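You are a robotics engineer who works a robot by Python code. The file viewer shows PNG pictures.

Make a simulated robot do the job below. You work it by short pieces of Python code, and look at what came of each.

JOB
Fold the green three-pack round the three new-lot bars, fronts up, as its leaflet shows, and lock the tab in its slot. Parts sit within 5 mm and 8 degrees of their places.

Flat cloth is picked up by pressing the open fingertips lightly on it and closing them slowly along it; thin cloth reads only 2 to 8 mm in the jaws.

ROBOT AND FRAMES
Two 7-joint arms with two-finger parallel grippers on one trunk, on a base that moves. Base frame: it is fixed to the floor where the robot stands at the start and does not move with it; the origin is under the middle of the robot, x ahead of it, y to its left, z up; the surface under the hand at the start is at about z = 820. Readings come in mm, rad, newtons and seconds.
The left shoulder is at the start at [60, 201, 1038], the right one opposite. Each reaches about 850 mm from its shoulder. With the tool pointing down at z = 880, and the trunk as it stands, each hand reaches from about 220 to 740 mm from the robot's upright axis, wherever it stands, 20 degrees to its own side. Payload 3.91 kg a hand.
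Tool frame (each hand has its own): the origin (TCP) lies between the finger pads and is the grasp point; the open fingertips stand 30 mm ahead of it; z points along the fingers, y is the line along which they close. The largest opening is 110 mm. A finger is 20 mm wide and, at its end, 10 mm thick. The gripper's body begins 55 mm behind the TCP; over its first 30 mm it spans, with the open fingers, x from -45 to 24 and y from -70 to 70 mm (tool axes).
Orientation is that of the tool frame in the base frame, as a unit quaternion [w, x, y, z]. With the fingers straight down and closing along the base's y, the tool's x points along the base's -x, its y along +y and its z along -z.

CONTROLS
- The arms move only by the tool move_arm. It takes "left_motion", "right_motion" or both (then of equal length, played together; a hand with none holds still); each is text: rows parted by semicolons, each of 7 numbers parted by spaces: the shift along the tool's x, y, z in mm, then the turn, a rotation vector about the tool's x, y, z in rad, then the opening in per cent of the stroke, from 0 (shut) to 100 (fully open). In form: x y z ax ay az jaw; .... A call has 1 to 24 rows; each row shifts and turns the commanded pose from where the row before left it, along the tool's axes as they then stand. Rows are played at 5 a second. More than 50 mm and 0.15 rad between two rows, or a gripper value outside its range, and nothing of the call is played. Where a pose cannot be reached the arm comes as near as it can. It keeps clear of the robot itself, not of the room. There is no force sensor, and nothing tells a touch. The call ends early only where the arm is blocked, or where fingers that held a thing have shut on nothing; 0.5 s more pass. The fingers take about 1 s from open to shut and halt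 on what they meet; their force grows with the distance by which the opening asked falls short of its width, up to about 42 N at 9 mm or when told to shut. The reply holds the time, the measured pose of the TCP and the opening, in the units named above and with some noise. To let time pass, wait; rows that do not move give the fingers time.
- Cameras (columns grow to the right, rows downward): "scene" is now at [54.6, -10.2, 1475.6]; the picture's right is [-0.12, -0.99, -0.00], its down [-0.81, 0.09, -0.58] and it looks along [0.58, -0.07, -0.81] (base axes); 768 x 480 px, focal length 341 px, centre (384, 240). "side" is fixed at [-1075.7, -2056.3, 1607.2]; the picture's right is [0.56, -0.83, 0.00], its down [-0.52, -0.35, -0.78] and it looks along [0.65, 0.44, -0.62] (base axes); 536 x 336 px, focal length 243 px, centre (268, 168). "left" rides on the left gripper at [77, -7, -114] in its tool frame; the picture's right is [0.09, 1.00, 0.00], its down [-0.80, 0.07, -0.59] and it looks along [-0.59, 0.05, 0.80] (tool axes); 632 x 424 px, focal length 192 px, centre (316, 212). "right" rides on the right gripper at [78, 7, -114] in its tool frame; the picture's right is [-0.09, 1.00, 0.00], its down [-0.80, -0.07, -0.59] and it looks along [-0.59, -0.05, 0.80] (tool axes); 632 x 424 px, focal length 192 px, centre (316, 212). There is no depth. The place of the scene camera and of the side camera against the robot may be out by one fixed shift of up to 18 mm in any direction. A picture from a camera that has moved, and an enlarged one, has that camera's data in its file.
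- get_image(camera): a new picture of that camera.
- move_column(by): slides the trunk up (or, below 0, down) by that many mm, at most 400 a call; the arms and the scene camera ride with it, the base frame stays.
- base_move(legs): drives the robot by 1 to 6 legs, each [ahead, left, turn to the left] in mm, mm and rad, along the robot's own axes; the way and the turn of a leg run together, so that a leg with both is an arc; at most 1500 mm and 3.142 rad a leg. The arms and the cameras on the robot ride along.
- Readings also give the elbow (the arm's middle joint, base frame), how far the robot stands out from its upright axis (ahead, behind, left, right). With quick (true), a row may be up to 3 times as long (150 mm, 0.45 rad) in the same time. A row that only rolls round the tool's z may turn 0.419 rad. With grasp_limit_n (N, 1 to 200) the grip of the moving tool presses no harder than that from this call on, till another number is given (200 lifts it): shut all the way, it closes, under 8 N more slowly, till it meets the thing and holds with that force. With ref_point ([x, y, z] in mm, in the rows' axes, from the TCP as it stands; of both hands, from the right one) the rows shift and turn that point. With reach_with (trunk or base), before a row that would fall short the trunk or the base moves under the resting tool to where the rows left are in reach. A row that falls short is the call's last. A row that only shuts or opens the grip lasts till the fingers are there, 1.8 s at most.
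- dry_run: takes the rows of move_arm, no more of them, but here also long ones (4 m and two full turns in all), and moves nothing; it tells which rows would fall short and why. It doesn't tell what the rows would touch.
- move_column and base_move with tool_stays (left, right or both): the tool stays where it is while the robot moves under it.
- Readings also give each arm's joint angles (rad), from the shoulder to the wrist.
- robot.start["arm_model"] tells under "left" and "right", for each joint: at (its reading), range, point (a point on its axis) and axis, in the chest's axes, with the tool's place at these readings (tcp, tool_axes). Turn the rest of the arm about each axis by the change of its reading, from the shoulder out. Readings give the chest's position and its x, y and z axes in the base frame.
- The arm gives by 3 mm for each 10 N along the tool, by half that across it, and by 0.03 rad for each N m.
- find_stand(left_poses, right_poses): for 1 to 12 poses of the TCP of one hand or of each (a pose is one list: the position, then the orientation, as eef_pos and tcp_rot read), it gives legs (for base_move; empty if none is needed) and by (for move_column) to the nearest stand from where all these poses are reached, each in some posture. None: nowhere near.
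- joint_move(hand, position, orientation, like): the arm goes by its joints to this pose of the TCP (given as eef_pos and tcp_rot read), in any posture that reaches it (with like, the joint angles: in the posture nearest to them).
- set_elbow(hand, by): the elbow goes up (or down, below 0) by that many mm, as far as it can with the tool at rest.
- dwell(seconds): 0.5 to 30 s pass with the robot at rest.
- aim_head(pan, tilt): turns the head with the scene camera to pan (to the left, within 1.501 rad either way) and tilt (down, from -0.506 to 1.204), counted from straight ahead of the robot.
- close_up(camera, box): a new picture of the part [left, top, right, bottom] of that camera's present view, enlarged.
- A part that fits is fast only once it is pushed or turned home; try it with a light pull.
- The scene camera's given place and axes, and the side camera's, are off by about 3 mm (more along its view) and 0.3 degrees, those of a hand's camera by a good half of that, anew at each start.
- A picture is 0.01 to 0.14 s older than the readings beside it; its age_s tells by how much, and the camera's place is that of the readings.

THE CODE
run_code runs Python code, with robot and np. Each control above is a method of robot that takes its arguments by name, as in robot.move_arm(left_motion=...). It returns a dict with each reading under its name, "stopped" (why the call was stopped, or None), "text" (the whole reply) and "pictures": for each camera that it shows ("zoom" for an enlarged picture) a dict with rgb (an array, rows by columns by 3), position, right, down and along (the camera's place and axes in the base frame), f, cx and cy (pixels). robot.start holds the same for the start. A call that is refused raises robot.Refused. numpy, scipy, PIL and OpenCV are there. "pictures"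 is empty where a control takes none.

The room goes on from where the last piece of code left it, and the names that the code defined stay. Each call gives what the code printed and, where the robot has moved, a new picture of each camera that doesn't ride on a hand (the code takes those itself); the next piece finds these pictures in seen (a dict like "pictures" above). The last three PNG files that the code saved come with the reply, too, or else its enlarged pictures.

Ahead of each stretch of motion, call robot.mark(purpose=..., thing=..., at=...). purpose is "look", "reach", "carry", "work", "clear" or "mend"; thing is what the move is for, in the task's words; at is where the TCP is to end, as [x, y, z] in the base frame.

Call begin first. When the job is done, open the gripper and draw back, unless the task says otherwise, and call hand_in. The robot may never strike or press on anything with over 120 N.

Request:
begin()

```text
The code runs in /workdir/runs/start0.
time: 0.0
left_eef_pos: [371.6, 68.1, 1149.5]
left_tcp_rot: [-0.001, 0.001, 1.0, 0.0]
left_opening: 110.3
left_joint angles: [-0.644, 0.253, 0.003, 1.559, -0.279, 1.548, 0.684]
left_elbow: [129.3, 263.5, 1362.9]
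right_eef_pos: [391.7, -212.4, 1149.6]
right_tcp_rot: [0.0, 0.001, 1.0, -0.001]
right_opening: 109.8
right_joint angles: [-0.045, 0.106, 0.272, 1.578, -0.36, 1.574, 0.339]
right_elbow: [96.4, -315.0, 1353.1]
trunk travel left (down, up): [-482.0, 108.0]
robot x, y, heading: [2.8, 2.3, 0.002]
stands out: [439.0, 287.0, 340.0, 388.0]
chest position: [0.5, -1.0, 1037.4]
chest axes: [[1.0, 0.0, -0.0013], [0.0, 1.0, 0.0003], [0.0013, -0.0003, 1.0]]
head pan, tilt: [-0.117, 0.949]
at 0 s; pictures: scene, side
```

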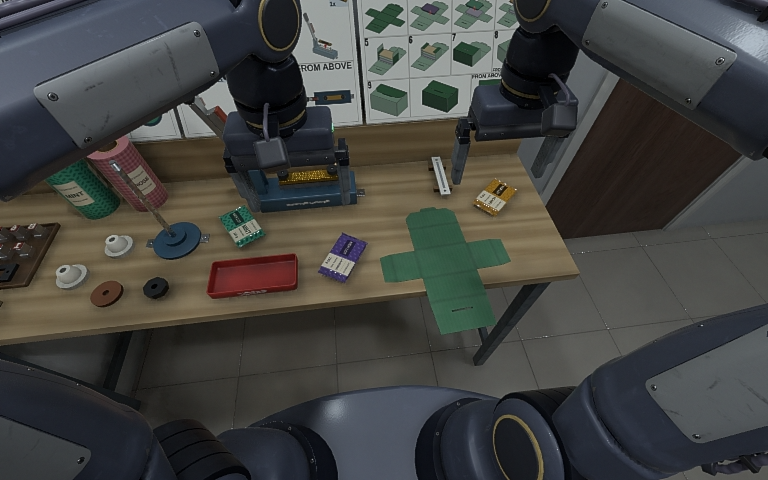

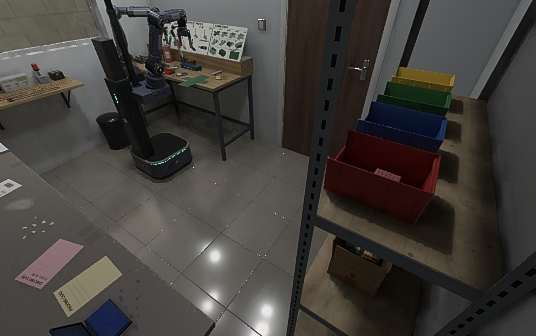

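```python
print(robot.start.keys())
print(robot.start['arm_model'])
r=robot.close_up(camera="scene", box=[360,0,520,125])
r=robot.close_up(camera="scene", box=[370,195,530,345])
r=robot.close_up(camera="scene", box=[200,190,400,310])
print(r['pictures']['zoom'].keys(), r['pictures']['zoom']['rgb'].shape)
```

```text
dict_keys(['stopped', 'text', 'time', 'left_eef_pos', 'left_tcp_rot', 'left_opening', 'left_joint angles', 'left_elbow', 'right_eef_pos', 'right_tcp_rot', 'right_opening', 'right_joint angles', 'right_elbow', 'trunk travel left (down, up)', 'robot x, y, heading', 'stands out', 'chest position', 'chest axes', 'head pan, tilt', 'pictures', 'arm_model'])
{'left': {'at': [-0.64315, 0.2529, 0.00384, 1.55858, -0.27838, 1.54741, 0.68399], 'range': [[-2.25147, 2.25147], [-1.46608, 2.05949], [-2.56563, 2.56563], [0.03491, 2.6529], [-2.86234, 2.86234], [-2.00713, 2.00713], [-3.00197, 3.00197]], 'point': [[58.8, 146.5, -150.9], [58.6, 201.7, 0.2], [78.8, 221.1, 97.7], [125.9, 266.4, 325.1], [203.2, 203.3, 322.9], [367.6, 69.3, 318.3], [367.7, 69.3, 248.3]], 'axis': [[-0.0012, 0.3432, 0.9393], [0.6001, 0.7516, -0.2738], [-0.1989, -0.1914, -0.9612], [0.6031, 0.7491, -0.274], [-0.7748, 0.6318, 0.0218], [0.632, 0.775, 0.0009], [-0.0018, 0.0004, 1.0]], 'slides': [False, False, False, False, False, False, False], 'tcp': [368.0, 69.2, 113.3], 'tool_axes': [[-1.0, 0.0, -0.0018], [0.0, 1.0, -0.0004], [0.0018, -0.0004, -1.0]]}, 'right': {'at': [-0.04538, 0.10612, 0.27227, 1.5783, -0.36041, 1.57411, 0.33824], 'range': [[-2.25147, 2.25147], [-1.46608, 2.05949], [-2.56563, 2.56563], [0.03491, 2.6529], [-2.86234, 2.86234], [-2.00713, 2.00713], [-3.00197, 3.00197]], 'point': [[58.8, -145.9, -150.8], [58.6, -201.1, 0.4], [69.2, -235.2, 95.3], [94.0, -314.7, 316.7], [188.2, -281.7, 317.3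], [388.4, -211.5, 318.4], [388.6, -211.5, 248.4]], 'axis': [[0.0012, 0.3426, -0.9395], [-0.0458, 0.9385, 0.3422], [0.1046, -0.3362, 0.936], [-0.3113, 0.8828, 0.3518], [0.9437, 0.3307, 0.0053], [-0.3307, 0.9437, -0.0008], [0.0022, -0.0001, -1.0]], 'slides': [False, False, False, False, False, False, False], 'tcp': [388.9, -211.5, 113.4], 'tool_axes': [[-1.0, 0.0012, -0.0022], [0.0012, 1.0, -0.0001], [0.0022, -0.0001, -1.0]]}}
dict_keys(['position', 'right', 'down', 'along', 'f', 'cx', 'cy', 'age_s', 'rgb']) (480, 768, 3)
at 0 s; pictures: 002_zoom.png, 003_zoom.png, 004_zoom.png
```

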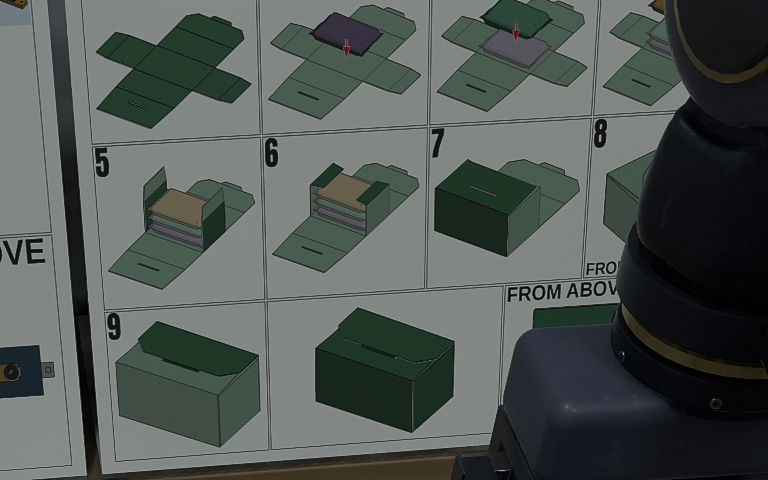

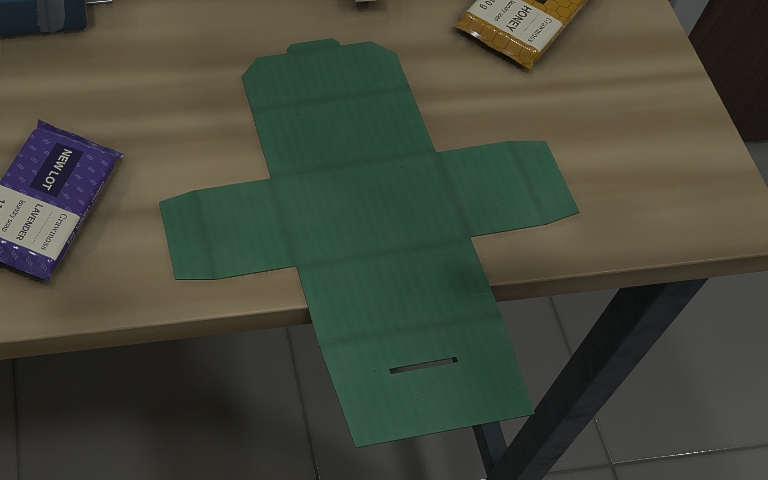

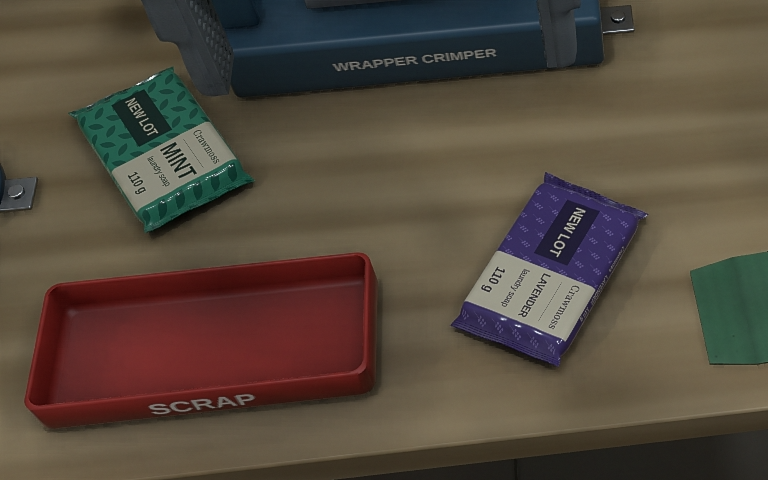

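```python
from PIL import Image
import cv2
def sv(p,name,scale=1):
    im=Image.fromarray(p['rgb'] if isinstance(p,dict) else p)
    if scale!=1: im=im.resize((int(im.width*scale),int(im.height*scale)),Image.LANCZOS)
    im.save(name)
a=robot.get_image(camera='left')['pictures']['left']; sv(a,'l.png',1.6)
b=robot.get_image(camera='right')['pictures']['right']; sv(b,'r.png',1.6)
z=robot.close_up(camera="scene", box=[420,145,540,220])['pictures']['zoom']; sv(z,'z.png')
```

```text
at 0 s; pictures: l.png, r.png, z.png
```

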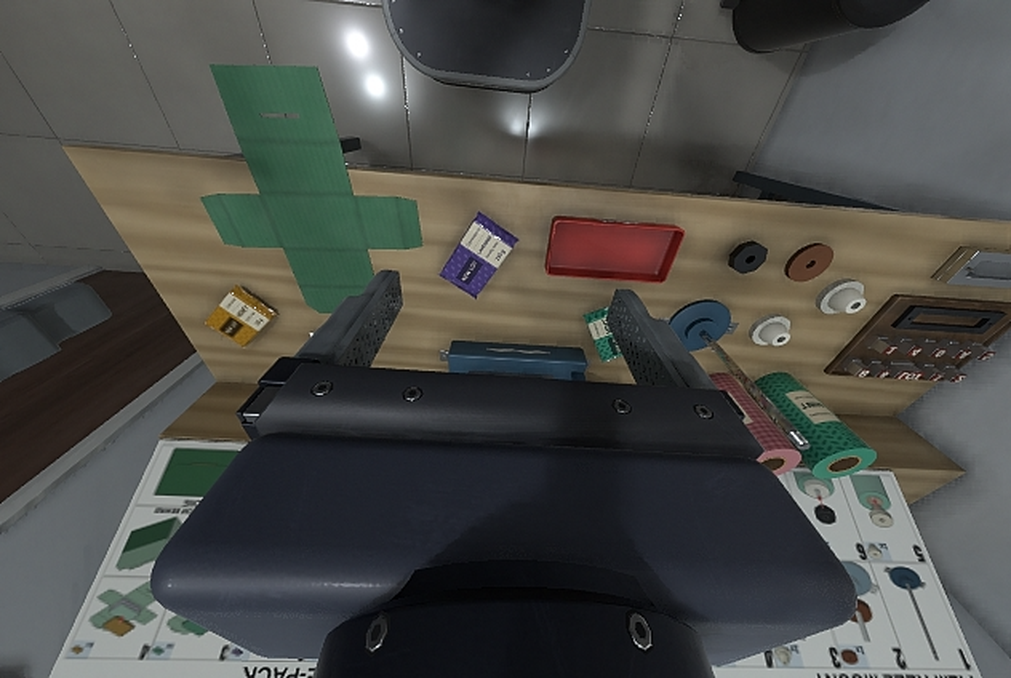

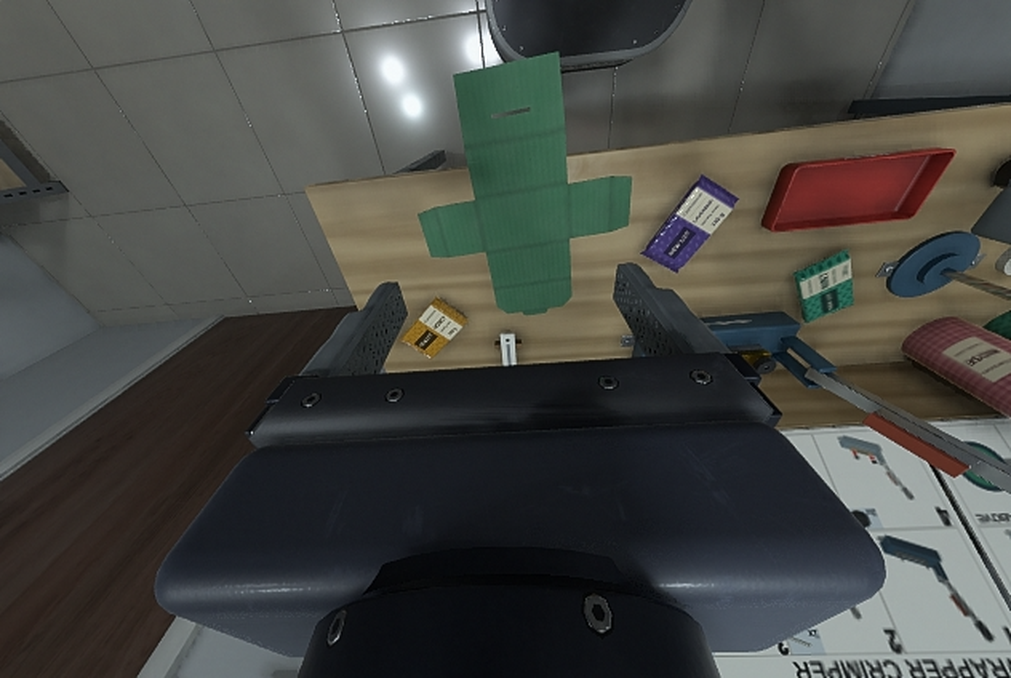

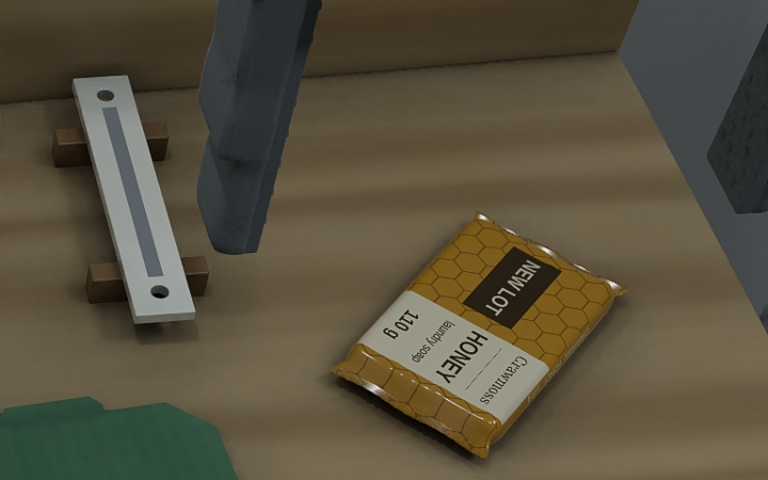

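```python
z=robot.close_up(camera="side", box=[190,20,260,64])['pictures']['zoom']; sv(z,'z1.png',2)
z=robot.close_up(camera="left", box=[20,260,220,424])['pictures']['zoom']; sv(z['rgb'][::-1,::-1].copy(),'z2.png',1.6)
z=robot.close_up(camera="side", box=[140,30,260,110])['pictures']['zoom']; sv(z,'z3.png',2)
```

```text
at 0 s; pictures: z1.png, z2.png, z3.png
```

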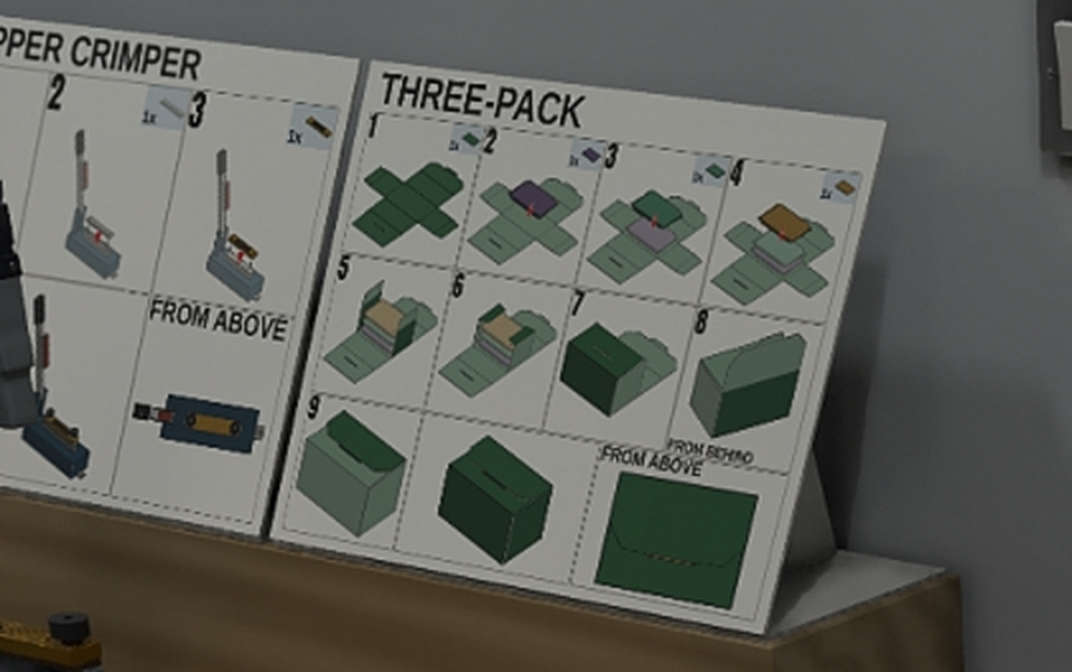

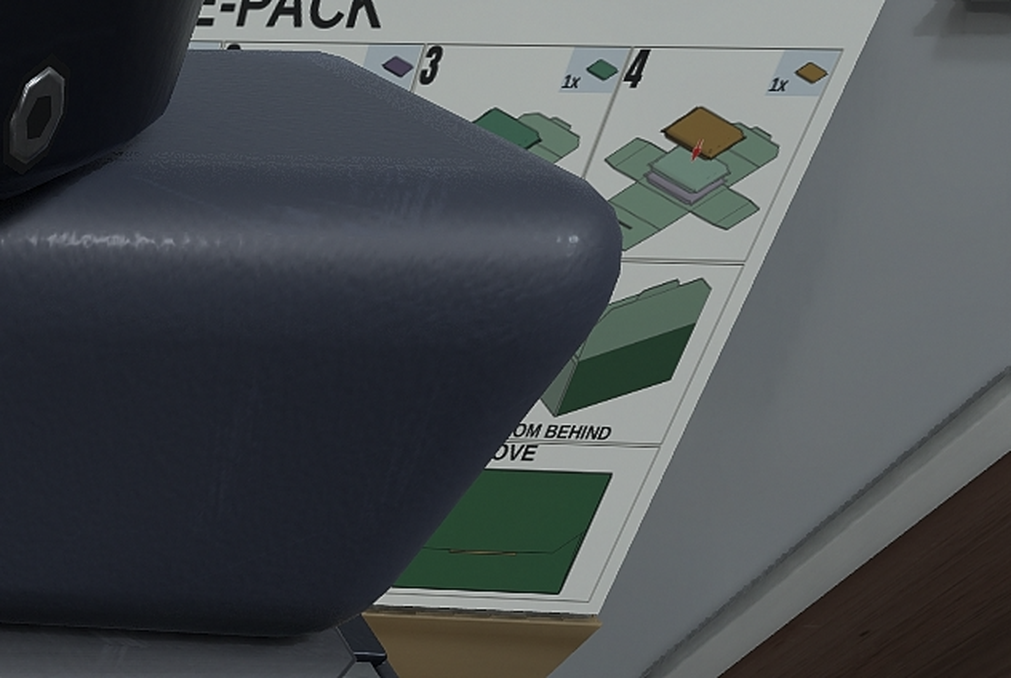

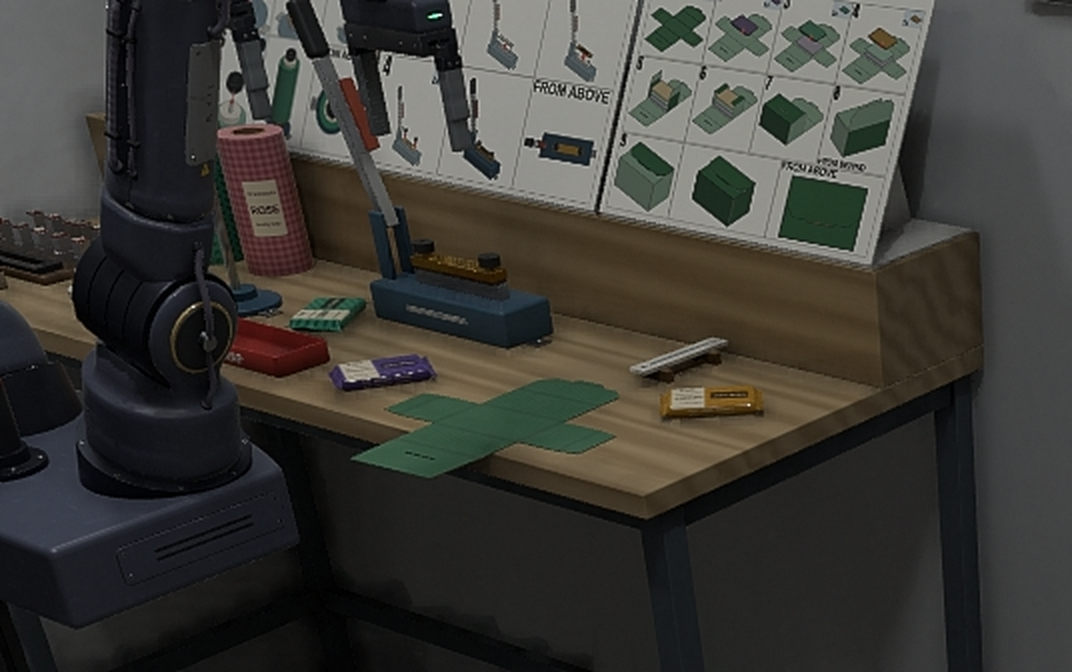

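```python
def br(p,g=1.6):
    return np.clip(p['rgb'].astype(float)*g,0,255).astype(np.uint8)
z=robot.close_up(camera="scene", box=[362,72,472,122])['pictures']['zoom']; sv(br(z),'z1.png',1.7)
z=robot.close_up(camera="scene", box=[362,32,492,82])['pictures']['zoom']; sv(br(z),'z2.png',1.7)
z=robot.close_up(camera="scene", box=[362,0,492,40])['pictures']['zoom']; sv(br(z),'z3.png',1.7)
```

```text
at 0 s; pictures: z1.png, z2.png, z3.png
```

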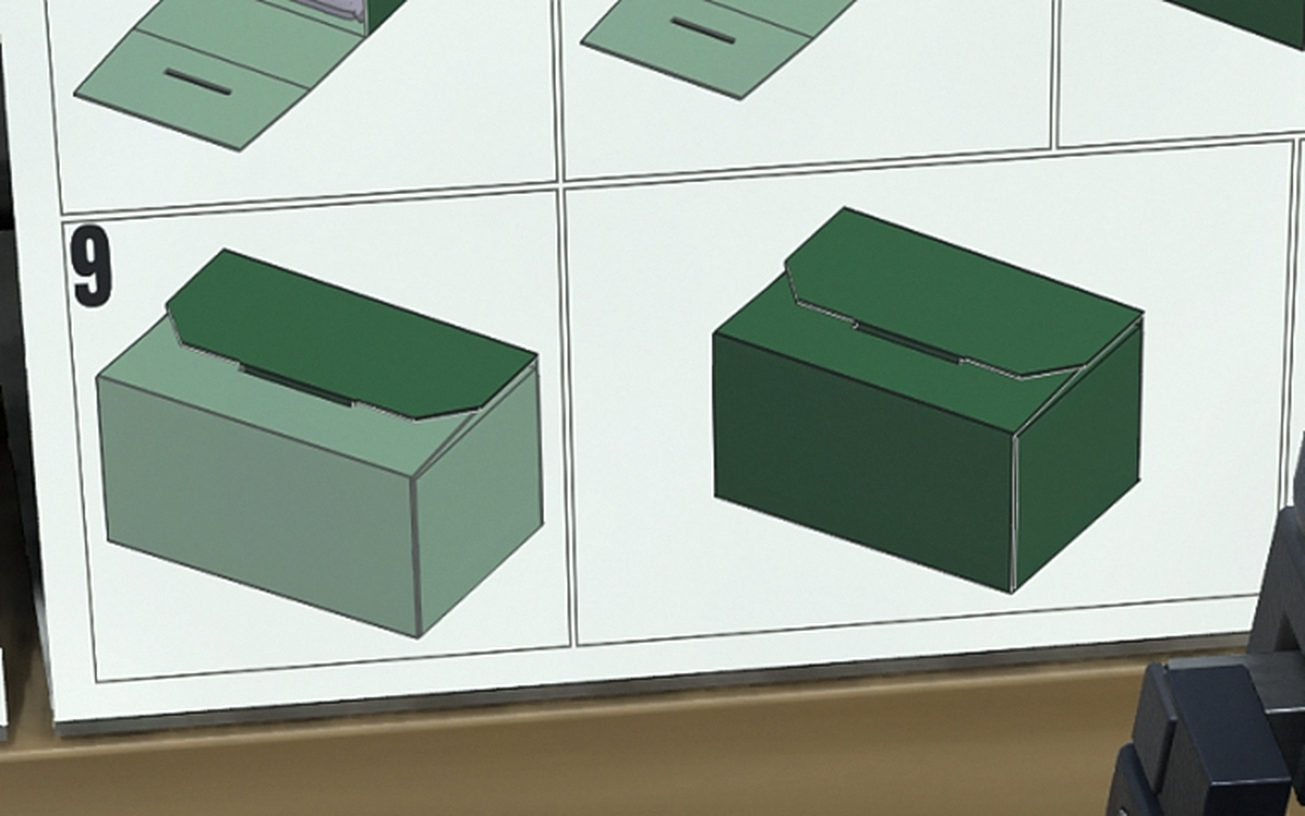

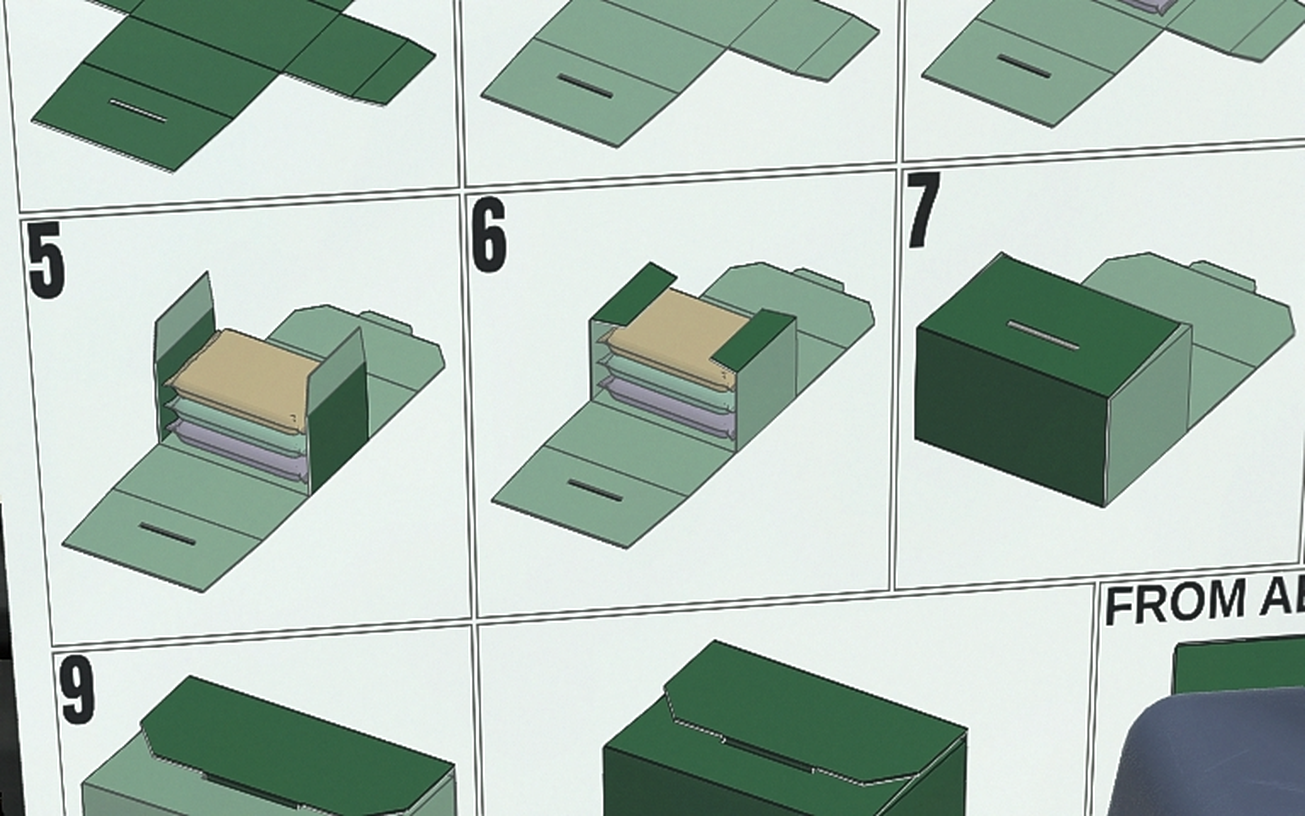

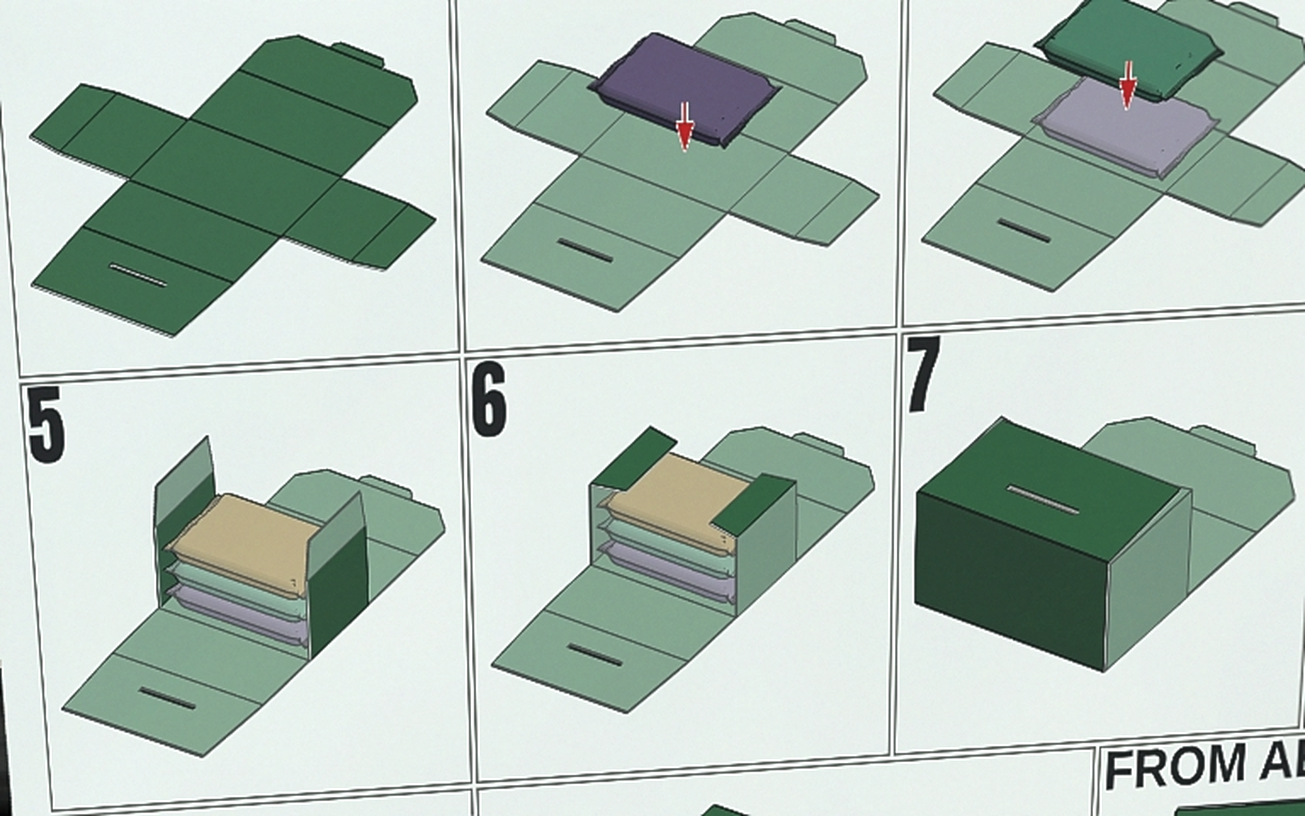

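```python
def cu(cam,box): return robot.close_up(camera=cam, box=list(box))['pictures']['zoom']
def ray(p,u,v):
    d=np.array(p['along'])+np.array(p['right'])*(u-p['cx'])/p['f']+np.array(p['down'])*(v-p['cy'])/p['f']
    return np.array(p['position'],float),d/np.linalg.norm(d)
def onz(p,u,v,z):
    o,d=ray(p,u,v); return o+d*(z-o[2])/d[2]
def proj(p,X):
    X=np.asarray(X,float)-np.array(p['position'])
    w=X@np.array(p['along'])
    return np.stack([p['cx']+p['f']*(X@np.array(p['right']))/w,p['cy']+p['f']*(X@np.array(p['down']))/w],-1)
def tri(obs):
    A=np.zeros((3,3));b=np.zeros(3)
    for p,u,v in obs:
        o,d=ray(p,u,v);M=np.eye(3)-np.outer(d,d);A+=M;b+=M@o
    X=np.linalg.solve(A,b)
    res=[np.linalg.norm((np.eye(3)-np.outer(ray(p,u,v)[1],ray(p,u,v)[1]))@(X-ray(p,u,v)[0])) for p,u,v in obs]
    return X,res
def top(p,x0,x1,y0,y1,z,s=3,grid=10,g=1.3):
    # picture: up=+x, left=+y
    H=int((x1-x0)*s);W=int((y1-y0)*s)
    xs=x1-(np.arange(H)+.5)/s; ys=y1-(np.arange(W)+.5)/s
    X=np.stack([np.repeat(xs[:,None],W,1),np.repeat(ys[None],H,0),np.full((H,W),z)],-1)
    uv=proj(p,X).astype(np.float32)-0.5
    im=cv2.remap(p['rgb'],uv[...,0],uv[...,1],cv2.INTER_CUBIC)
    im=np.clip(im*float(g),0,255).astype(np.uint8)
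    if grid:
        ov=im.copy()
        for x in range(int(np.ceil(x0/grid)*grid),int(x1)+1,grid):
            r=int(round((x1-x)*s)); cv2.line(ov,(0,r),(W,r),(255,255,255) if x%(grid*5) else (255,255,0),1)
        for y in range(int(np.ceil(y0/grid)*grid),int(y1)+1,grid):
            c=int(round((y1-y)*s)); cv2.line(ov,(c,0),(c,H),(255,255,255) if y%(grid*5) else (255,255,0),1)
        im=cv2.addWeighted(im,0.8,ov,0.2,0)
        for x in range(int(np.ceil(x0/grid/2)*grid*2),int(x1)+1,grid*2):
            cv2.putText(im,str(x),(2,int((x1-x)*s)+4),0,0.4,(255,255,0),1)
        for y in range(int(np.ceil(y0/grid/2)*grid*2),int(y1)+1,grid*2):
            cv2.putText(im,str(y),(int((y1-y)*s)-14,12),0,0.4,(255,255,0),1)
    return im
S0=cu('scene',[370,195,530,345]); R0=cu('right',[245,20,410,205]); L0=cu('left',[110,30,280,205])
sv(S0,'a.png',1.5);sv(R0,'b.png',2);sv(L0,'c.png',2)
for p in (S0,R0,L0): print({k:v for k,v in p.items() if k!='rgb'},p['rgb'].shape)
```

```text
{'position': array([  54.6,  -10.2, 1475.6]), 'right': array([-1.162e-01, -9.932e-01, -2.000e-04]), 'down': array([-0.808 ,  0.0946, -0.5815]), 'along': array([ 0.5776, -0.0674, -0.8135]), 'f': 1092.4, 'cx': 172.8, 'cy': 144.0, 'age_s': 0.122} (480, 768, 3)
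{'position': array([ 315.3, -205.6, 1262.2]), 'right': array([0.0902, 0.9959, 0.001 ]), 'down': array([ 0.8015, -0.0732,  0.5935]), 'along': array([ 0.5912, -0.0528, -0.8048]), 'f': 441.2, 'cx': 289.6, 'cy': 440.0, 'age_s': 0.118} (424, 632, 3)
{'position': array([ 293.6,   61.1, 1263.2]), 'right': array([-8.690e-02,  9.962e-01,  1.000e-04]), 'down': array([0.8015, 0.0699, 0.5939]), 'along': array([ 0.5917,  0.0516, -0.8045]), 'f': 466.4, 'cx': 609.2, 'cy': 441.0, 'age_s': 0.118} (424, 632, 3)
at 0 s; pictures: a.png, b.png, c.png
```

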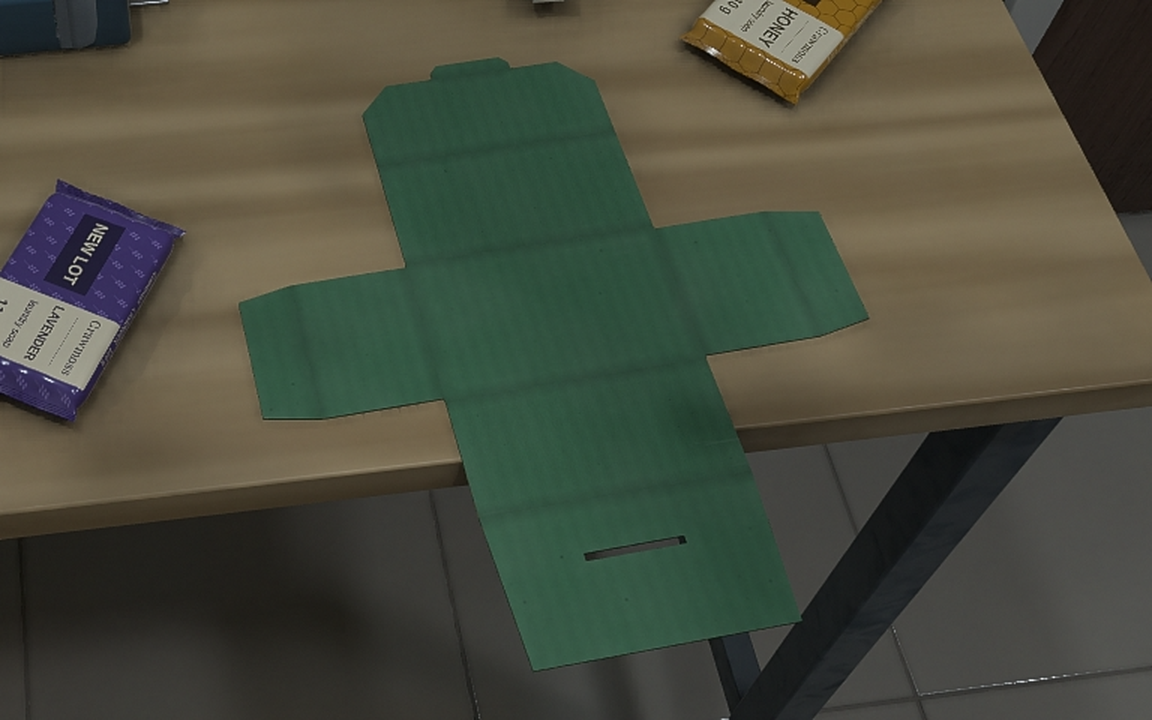

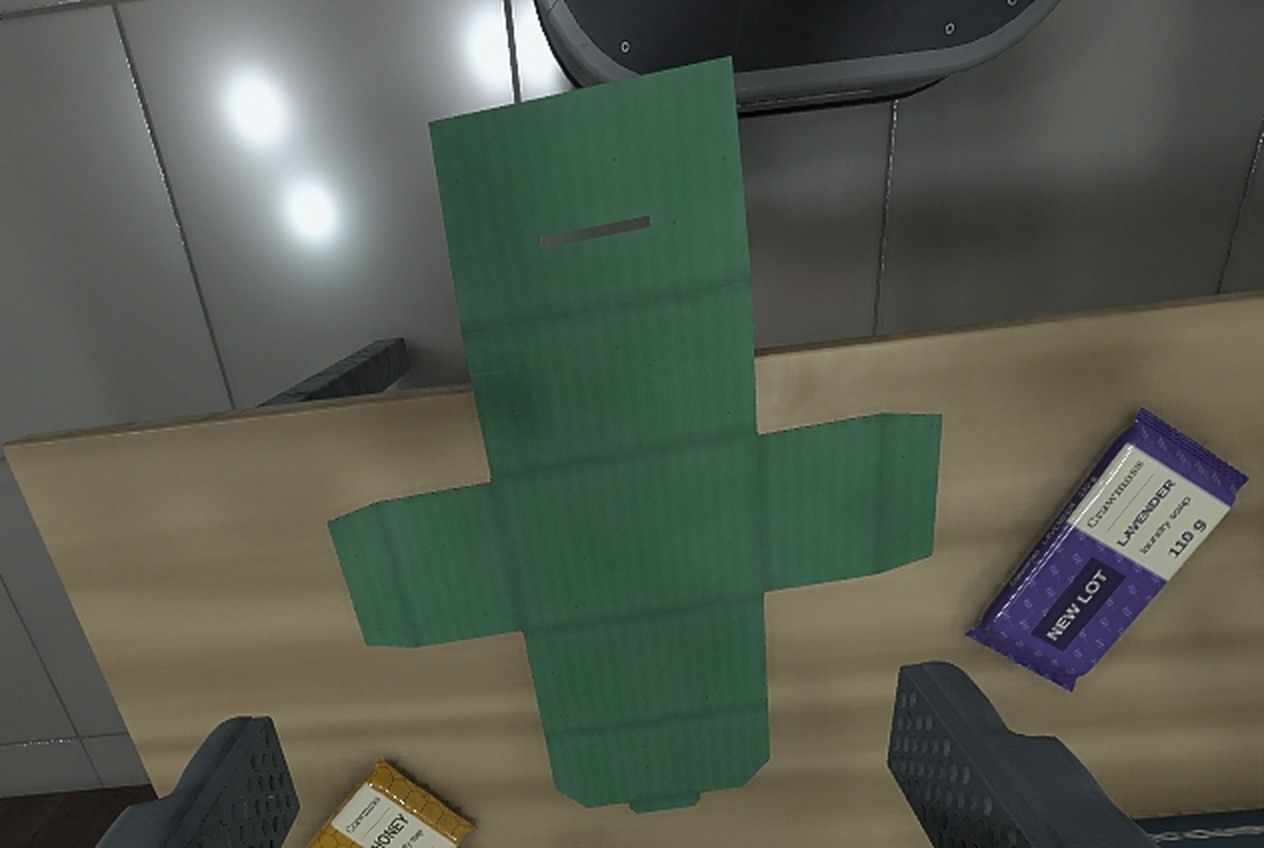

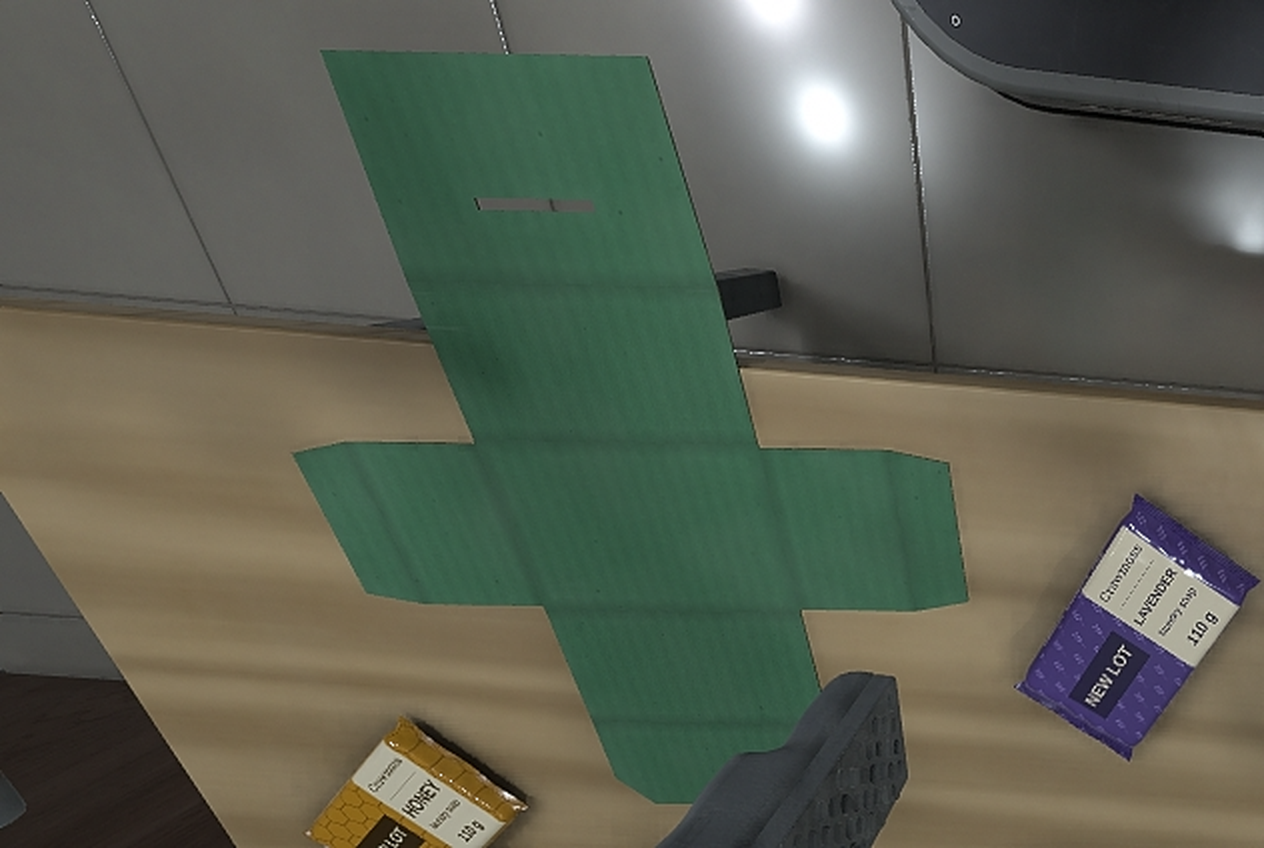

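```python
pts={ # S (x1.5), R (x2), L (x2)
'lid_R':((802,620),(429,123),(321,50)),
'lid_L':((534,671),(732,56),(649,57)),
'baseFR':((707,355),(491,483),(473,443)),
'baseFL':((444,400),(758,435),(760,448)),
'baseBR':((655,229),(524,631),(543,605)),
'baseBL':((405,267),(765,592),(803,610)),
'flapR_F':((869,319),(328,522),(292,453)),
'flapR_B':((820,212),(367,645),(367,593)),
'flapL_F':((263,418),(942,415),(949,463)),
'flapL_B':((239,303),(932,555),(969,600)),
'slotR':((685,539),(541,243),(476,204)),
'slotL':((585,557),(650,221),(594,206)),
}
T={}
for k,(s,r_,l) in pts.items():
    X,res=tri([(R0,r_[0]/2,r_[1]/2),(L0,l[0]/2,l[1]/2)])
    T[k]=X
    print(k,X.round(1),np.round(res,1),'S',onz(S0,s[0]/1.5,s[1]/1.5,821).round(1),'R',onz(R0,r_[0]/2,r_[1]/2,821).round(1),'L',onz(L0,l[0]/2,l[1]/2,821).round(1))
sv(top(R0,240,600,-390,-80,821,s=3),'a.png')
sv(top(S0,240,600,-390,-80,821,s=3),'b.png')
```

```text
lid_R [ 279.3 -258.8  823.1] [1.3 1.3] S [ 287.1 -265.4  821. ] R [ 277.8 -259.2  821. ] L [ 280.5 -260.1  821. ]
lid_L [ 270.8 -144.5  821.4] [1.5 1.5] S [ 278.7 -149.6  821. ] R [ 269.3 -144.6  821. ] L [ 272.3 -144.5  821. ]
baseFR [ 407.5 -254.4  823.1] [1.4 1.4] S [ 416.7 -261.2  821. ] R [ 406.5 -254.7  821. ] L [ 409.4 -256.   821. ]
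baseFL [ 398.9 -131.2  821.5] [1.6 1.6] S [ 407.5 -135.9  821. ] R [ 397.3 -131.3  821. ] L [ 400.6 -131.4  821. ]
baseBR [ 478.9 -248.1  823.6] [1.3 1.3] S [ 489.1 -255.5  821. ] R [ 478.4 -248.5  821. ] L [ 481.4 -250.2  821. ]
baseBL [ 471.2 -125.4  820.8] [1.7 1.7] S [ 481.3 -130.5  821. ] R [ 469.4 -125.7  821. ] L [ 473.  -125.4  821. ]
flapR_F [ 417.8 -334.   824. ] [1.8 1.8] S [ 426.9 -342.1  821. ] R [ 416.7 -334.9  821. ] L [ 420.5 -336.9  821. ]
flapR_B [ 479.7 -330.   823.1] [1.9 1.9] S [ 489.7 -338.7  821. ] R [ 478.4 -330.6  821. ] L [ 482.7 -332.2  821. ]
flapL_F [398.1 -49.3 821.2] [1.5 1.5] S [407.9 -53.1 821. ] R [396.6 -49.5 821. ] L [399.6 -49.3 821. ]
flapL_B [459.7 -44.8 821.2] [1.2 1.2] S [470.2 -49.1 821. ] R [458.5 -45.  821. ] L [461.  -44.9 821. ]
slotR [ 319.9 -220.8  823.5] [1.5 1.5] S [ 328.3 -226.6  821. ] R [ 318.4 -221.   821. ] L [ 321.6 -222.2  821. ]
slotL [ 316.7 -176.7  822.5] [1.5 1.5] S [ 325.2 -181.9  821. ] R [ 315.2 -176.7  821. ] L [ 318.3 -177.3  821. ]
at 0 s; pictures: a.png, b.png
```

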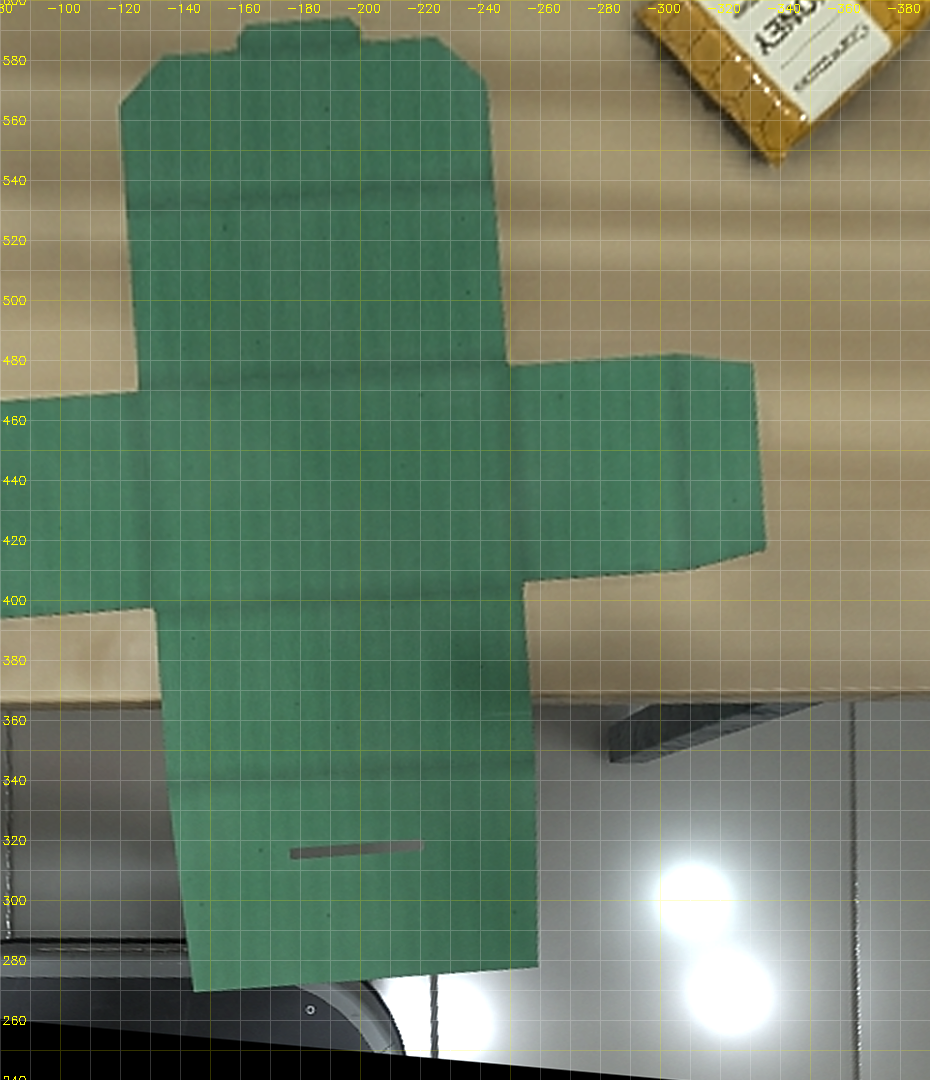

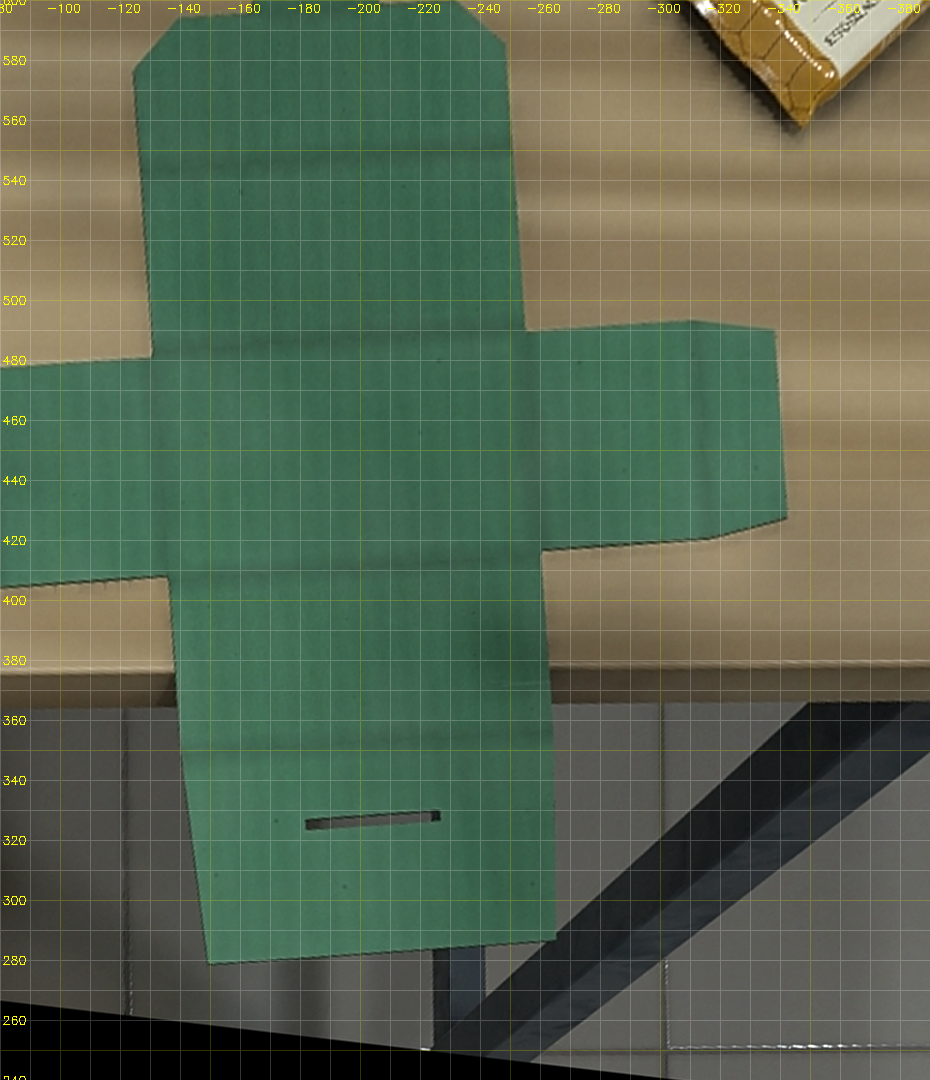

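```python
z=cu('scene',[400,200,460,238]); sv(br(z,1.4),'z1.png',1.6)
z=cu('left',[160,60,196,84]); sv(br(z,1.2),'z2.png',1.8)
z=cu('side',[176,68,214,88]); sv(br(z,1.6),'z3.png',2.2)
```

```text
at 0 s; pictures: z1.png, z2.png, z3.png
```

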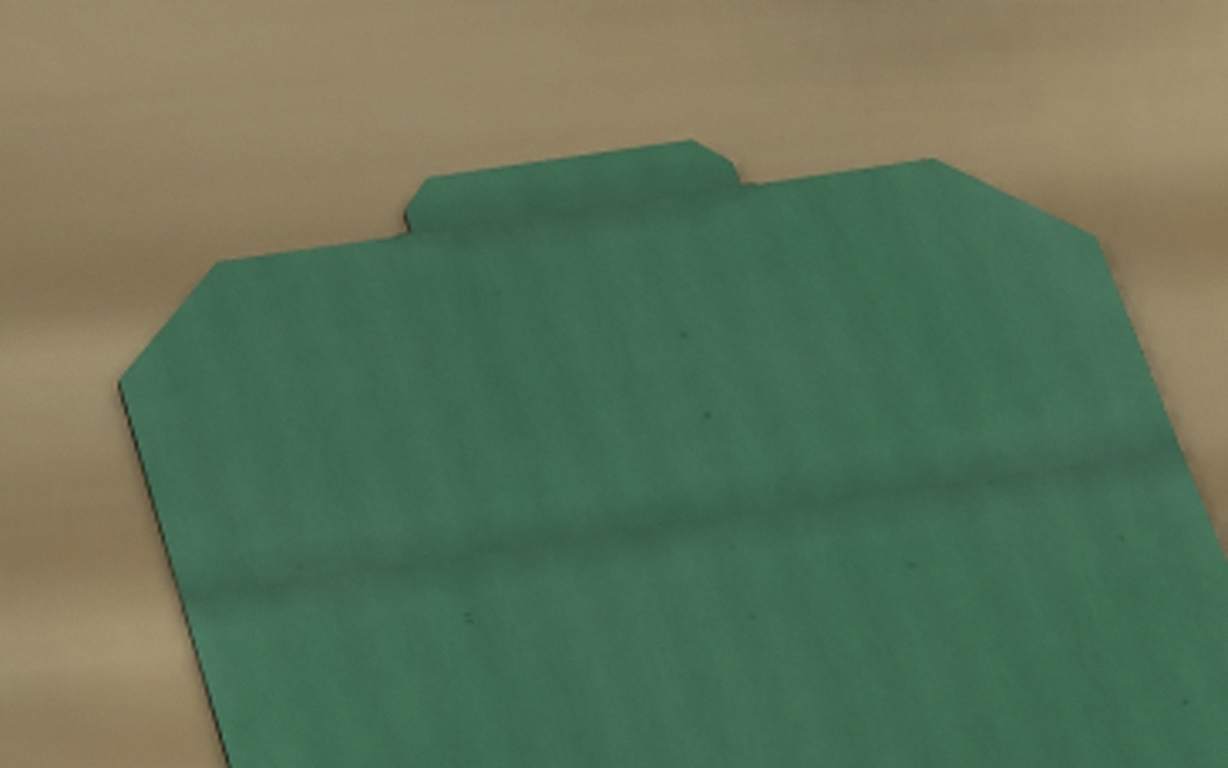

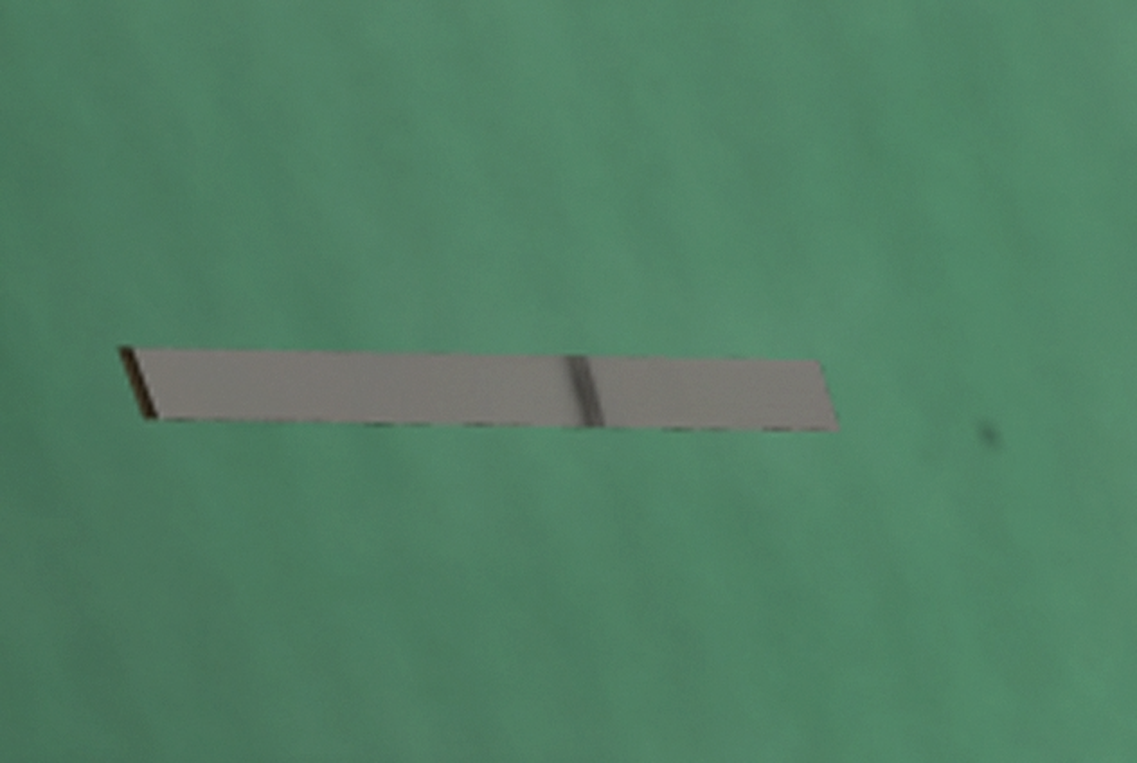

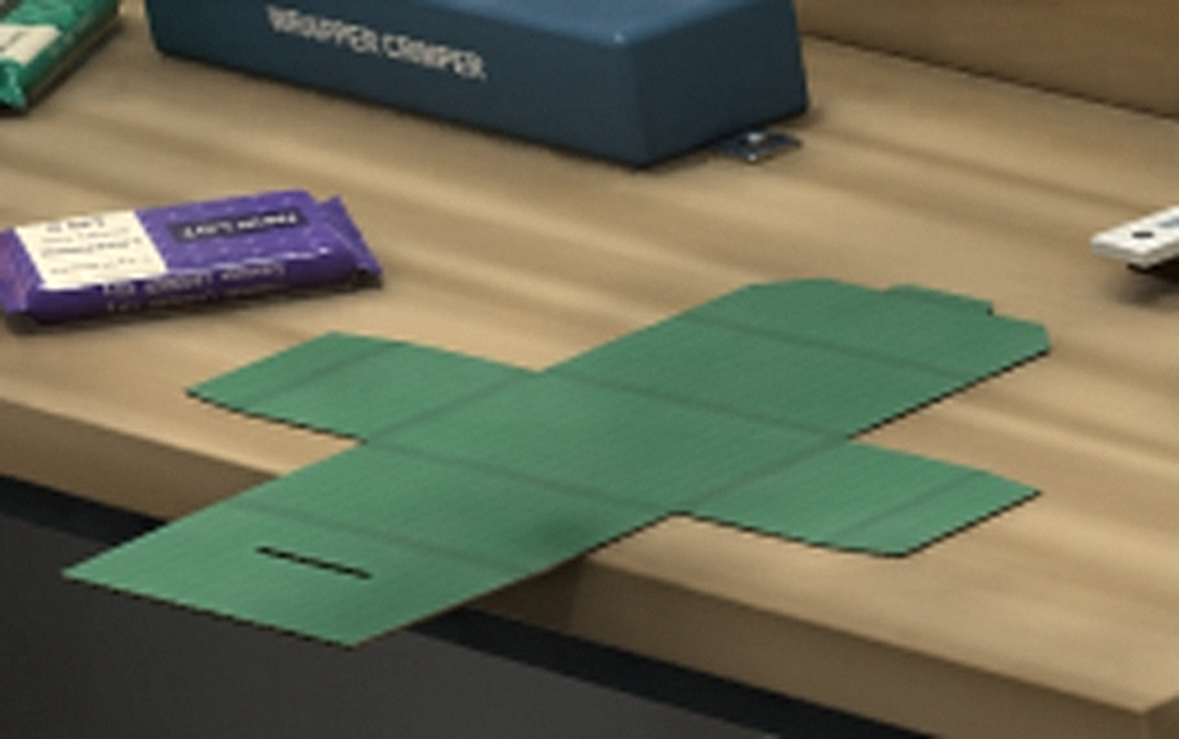

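```python
z=cu('right',[370,150,450,230]); sv(br(z,1.6),'z1.png',1.8)
z=cu('scene',[435,115,575,195]); sv(br(z,1.6),'z2.png',1.6)
z=cu('side',[172,22,202,54]); sv(br(z,1.8),'z3.png',2.2)
```

```text
at 0 s; pictures: z1.png, z2.png, z3.png
```

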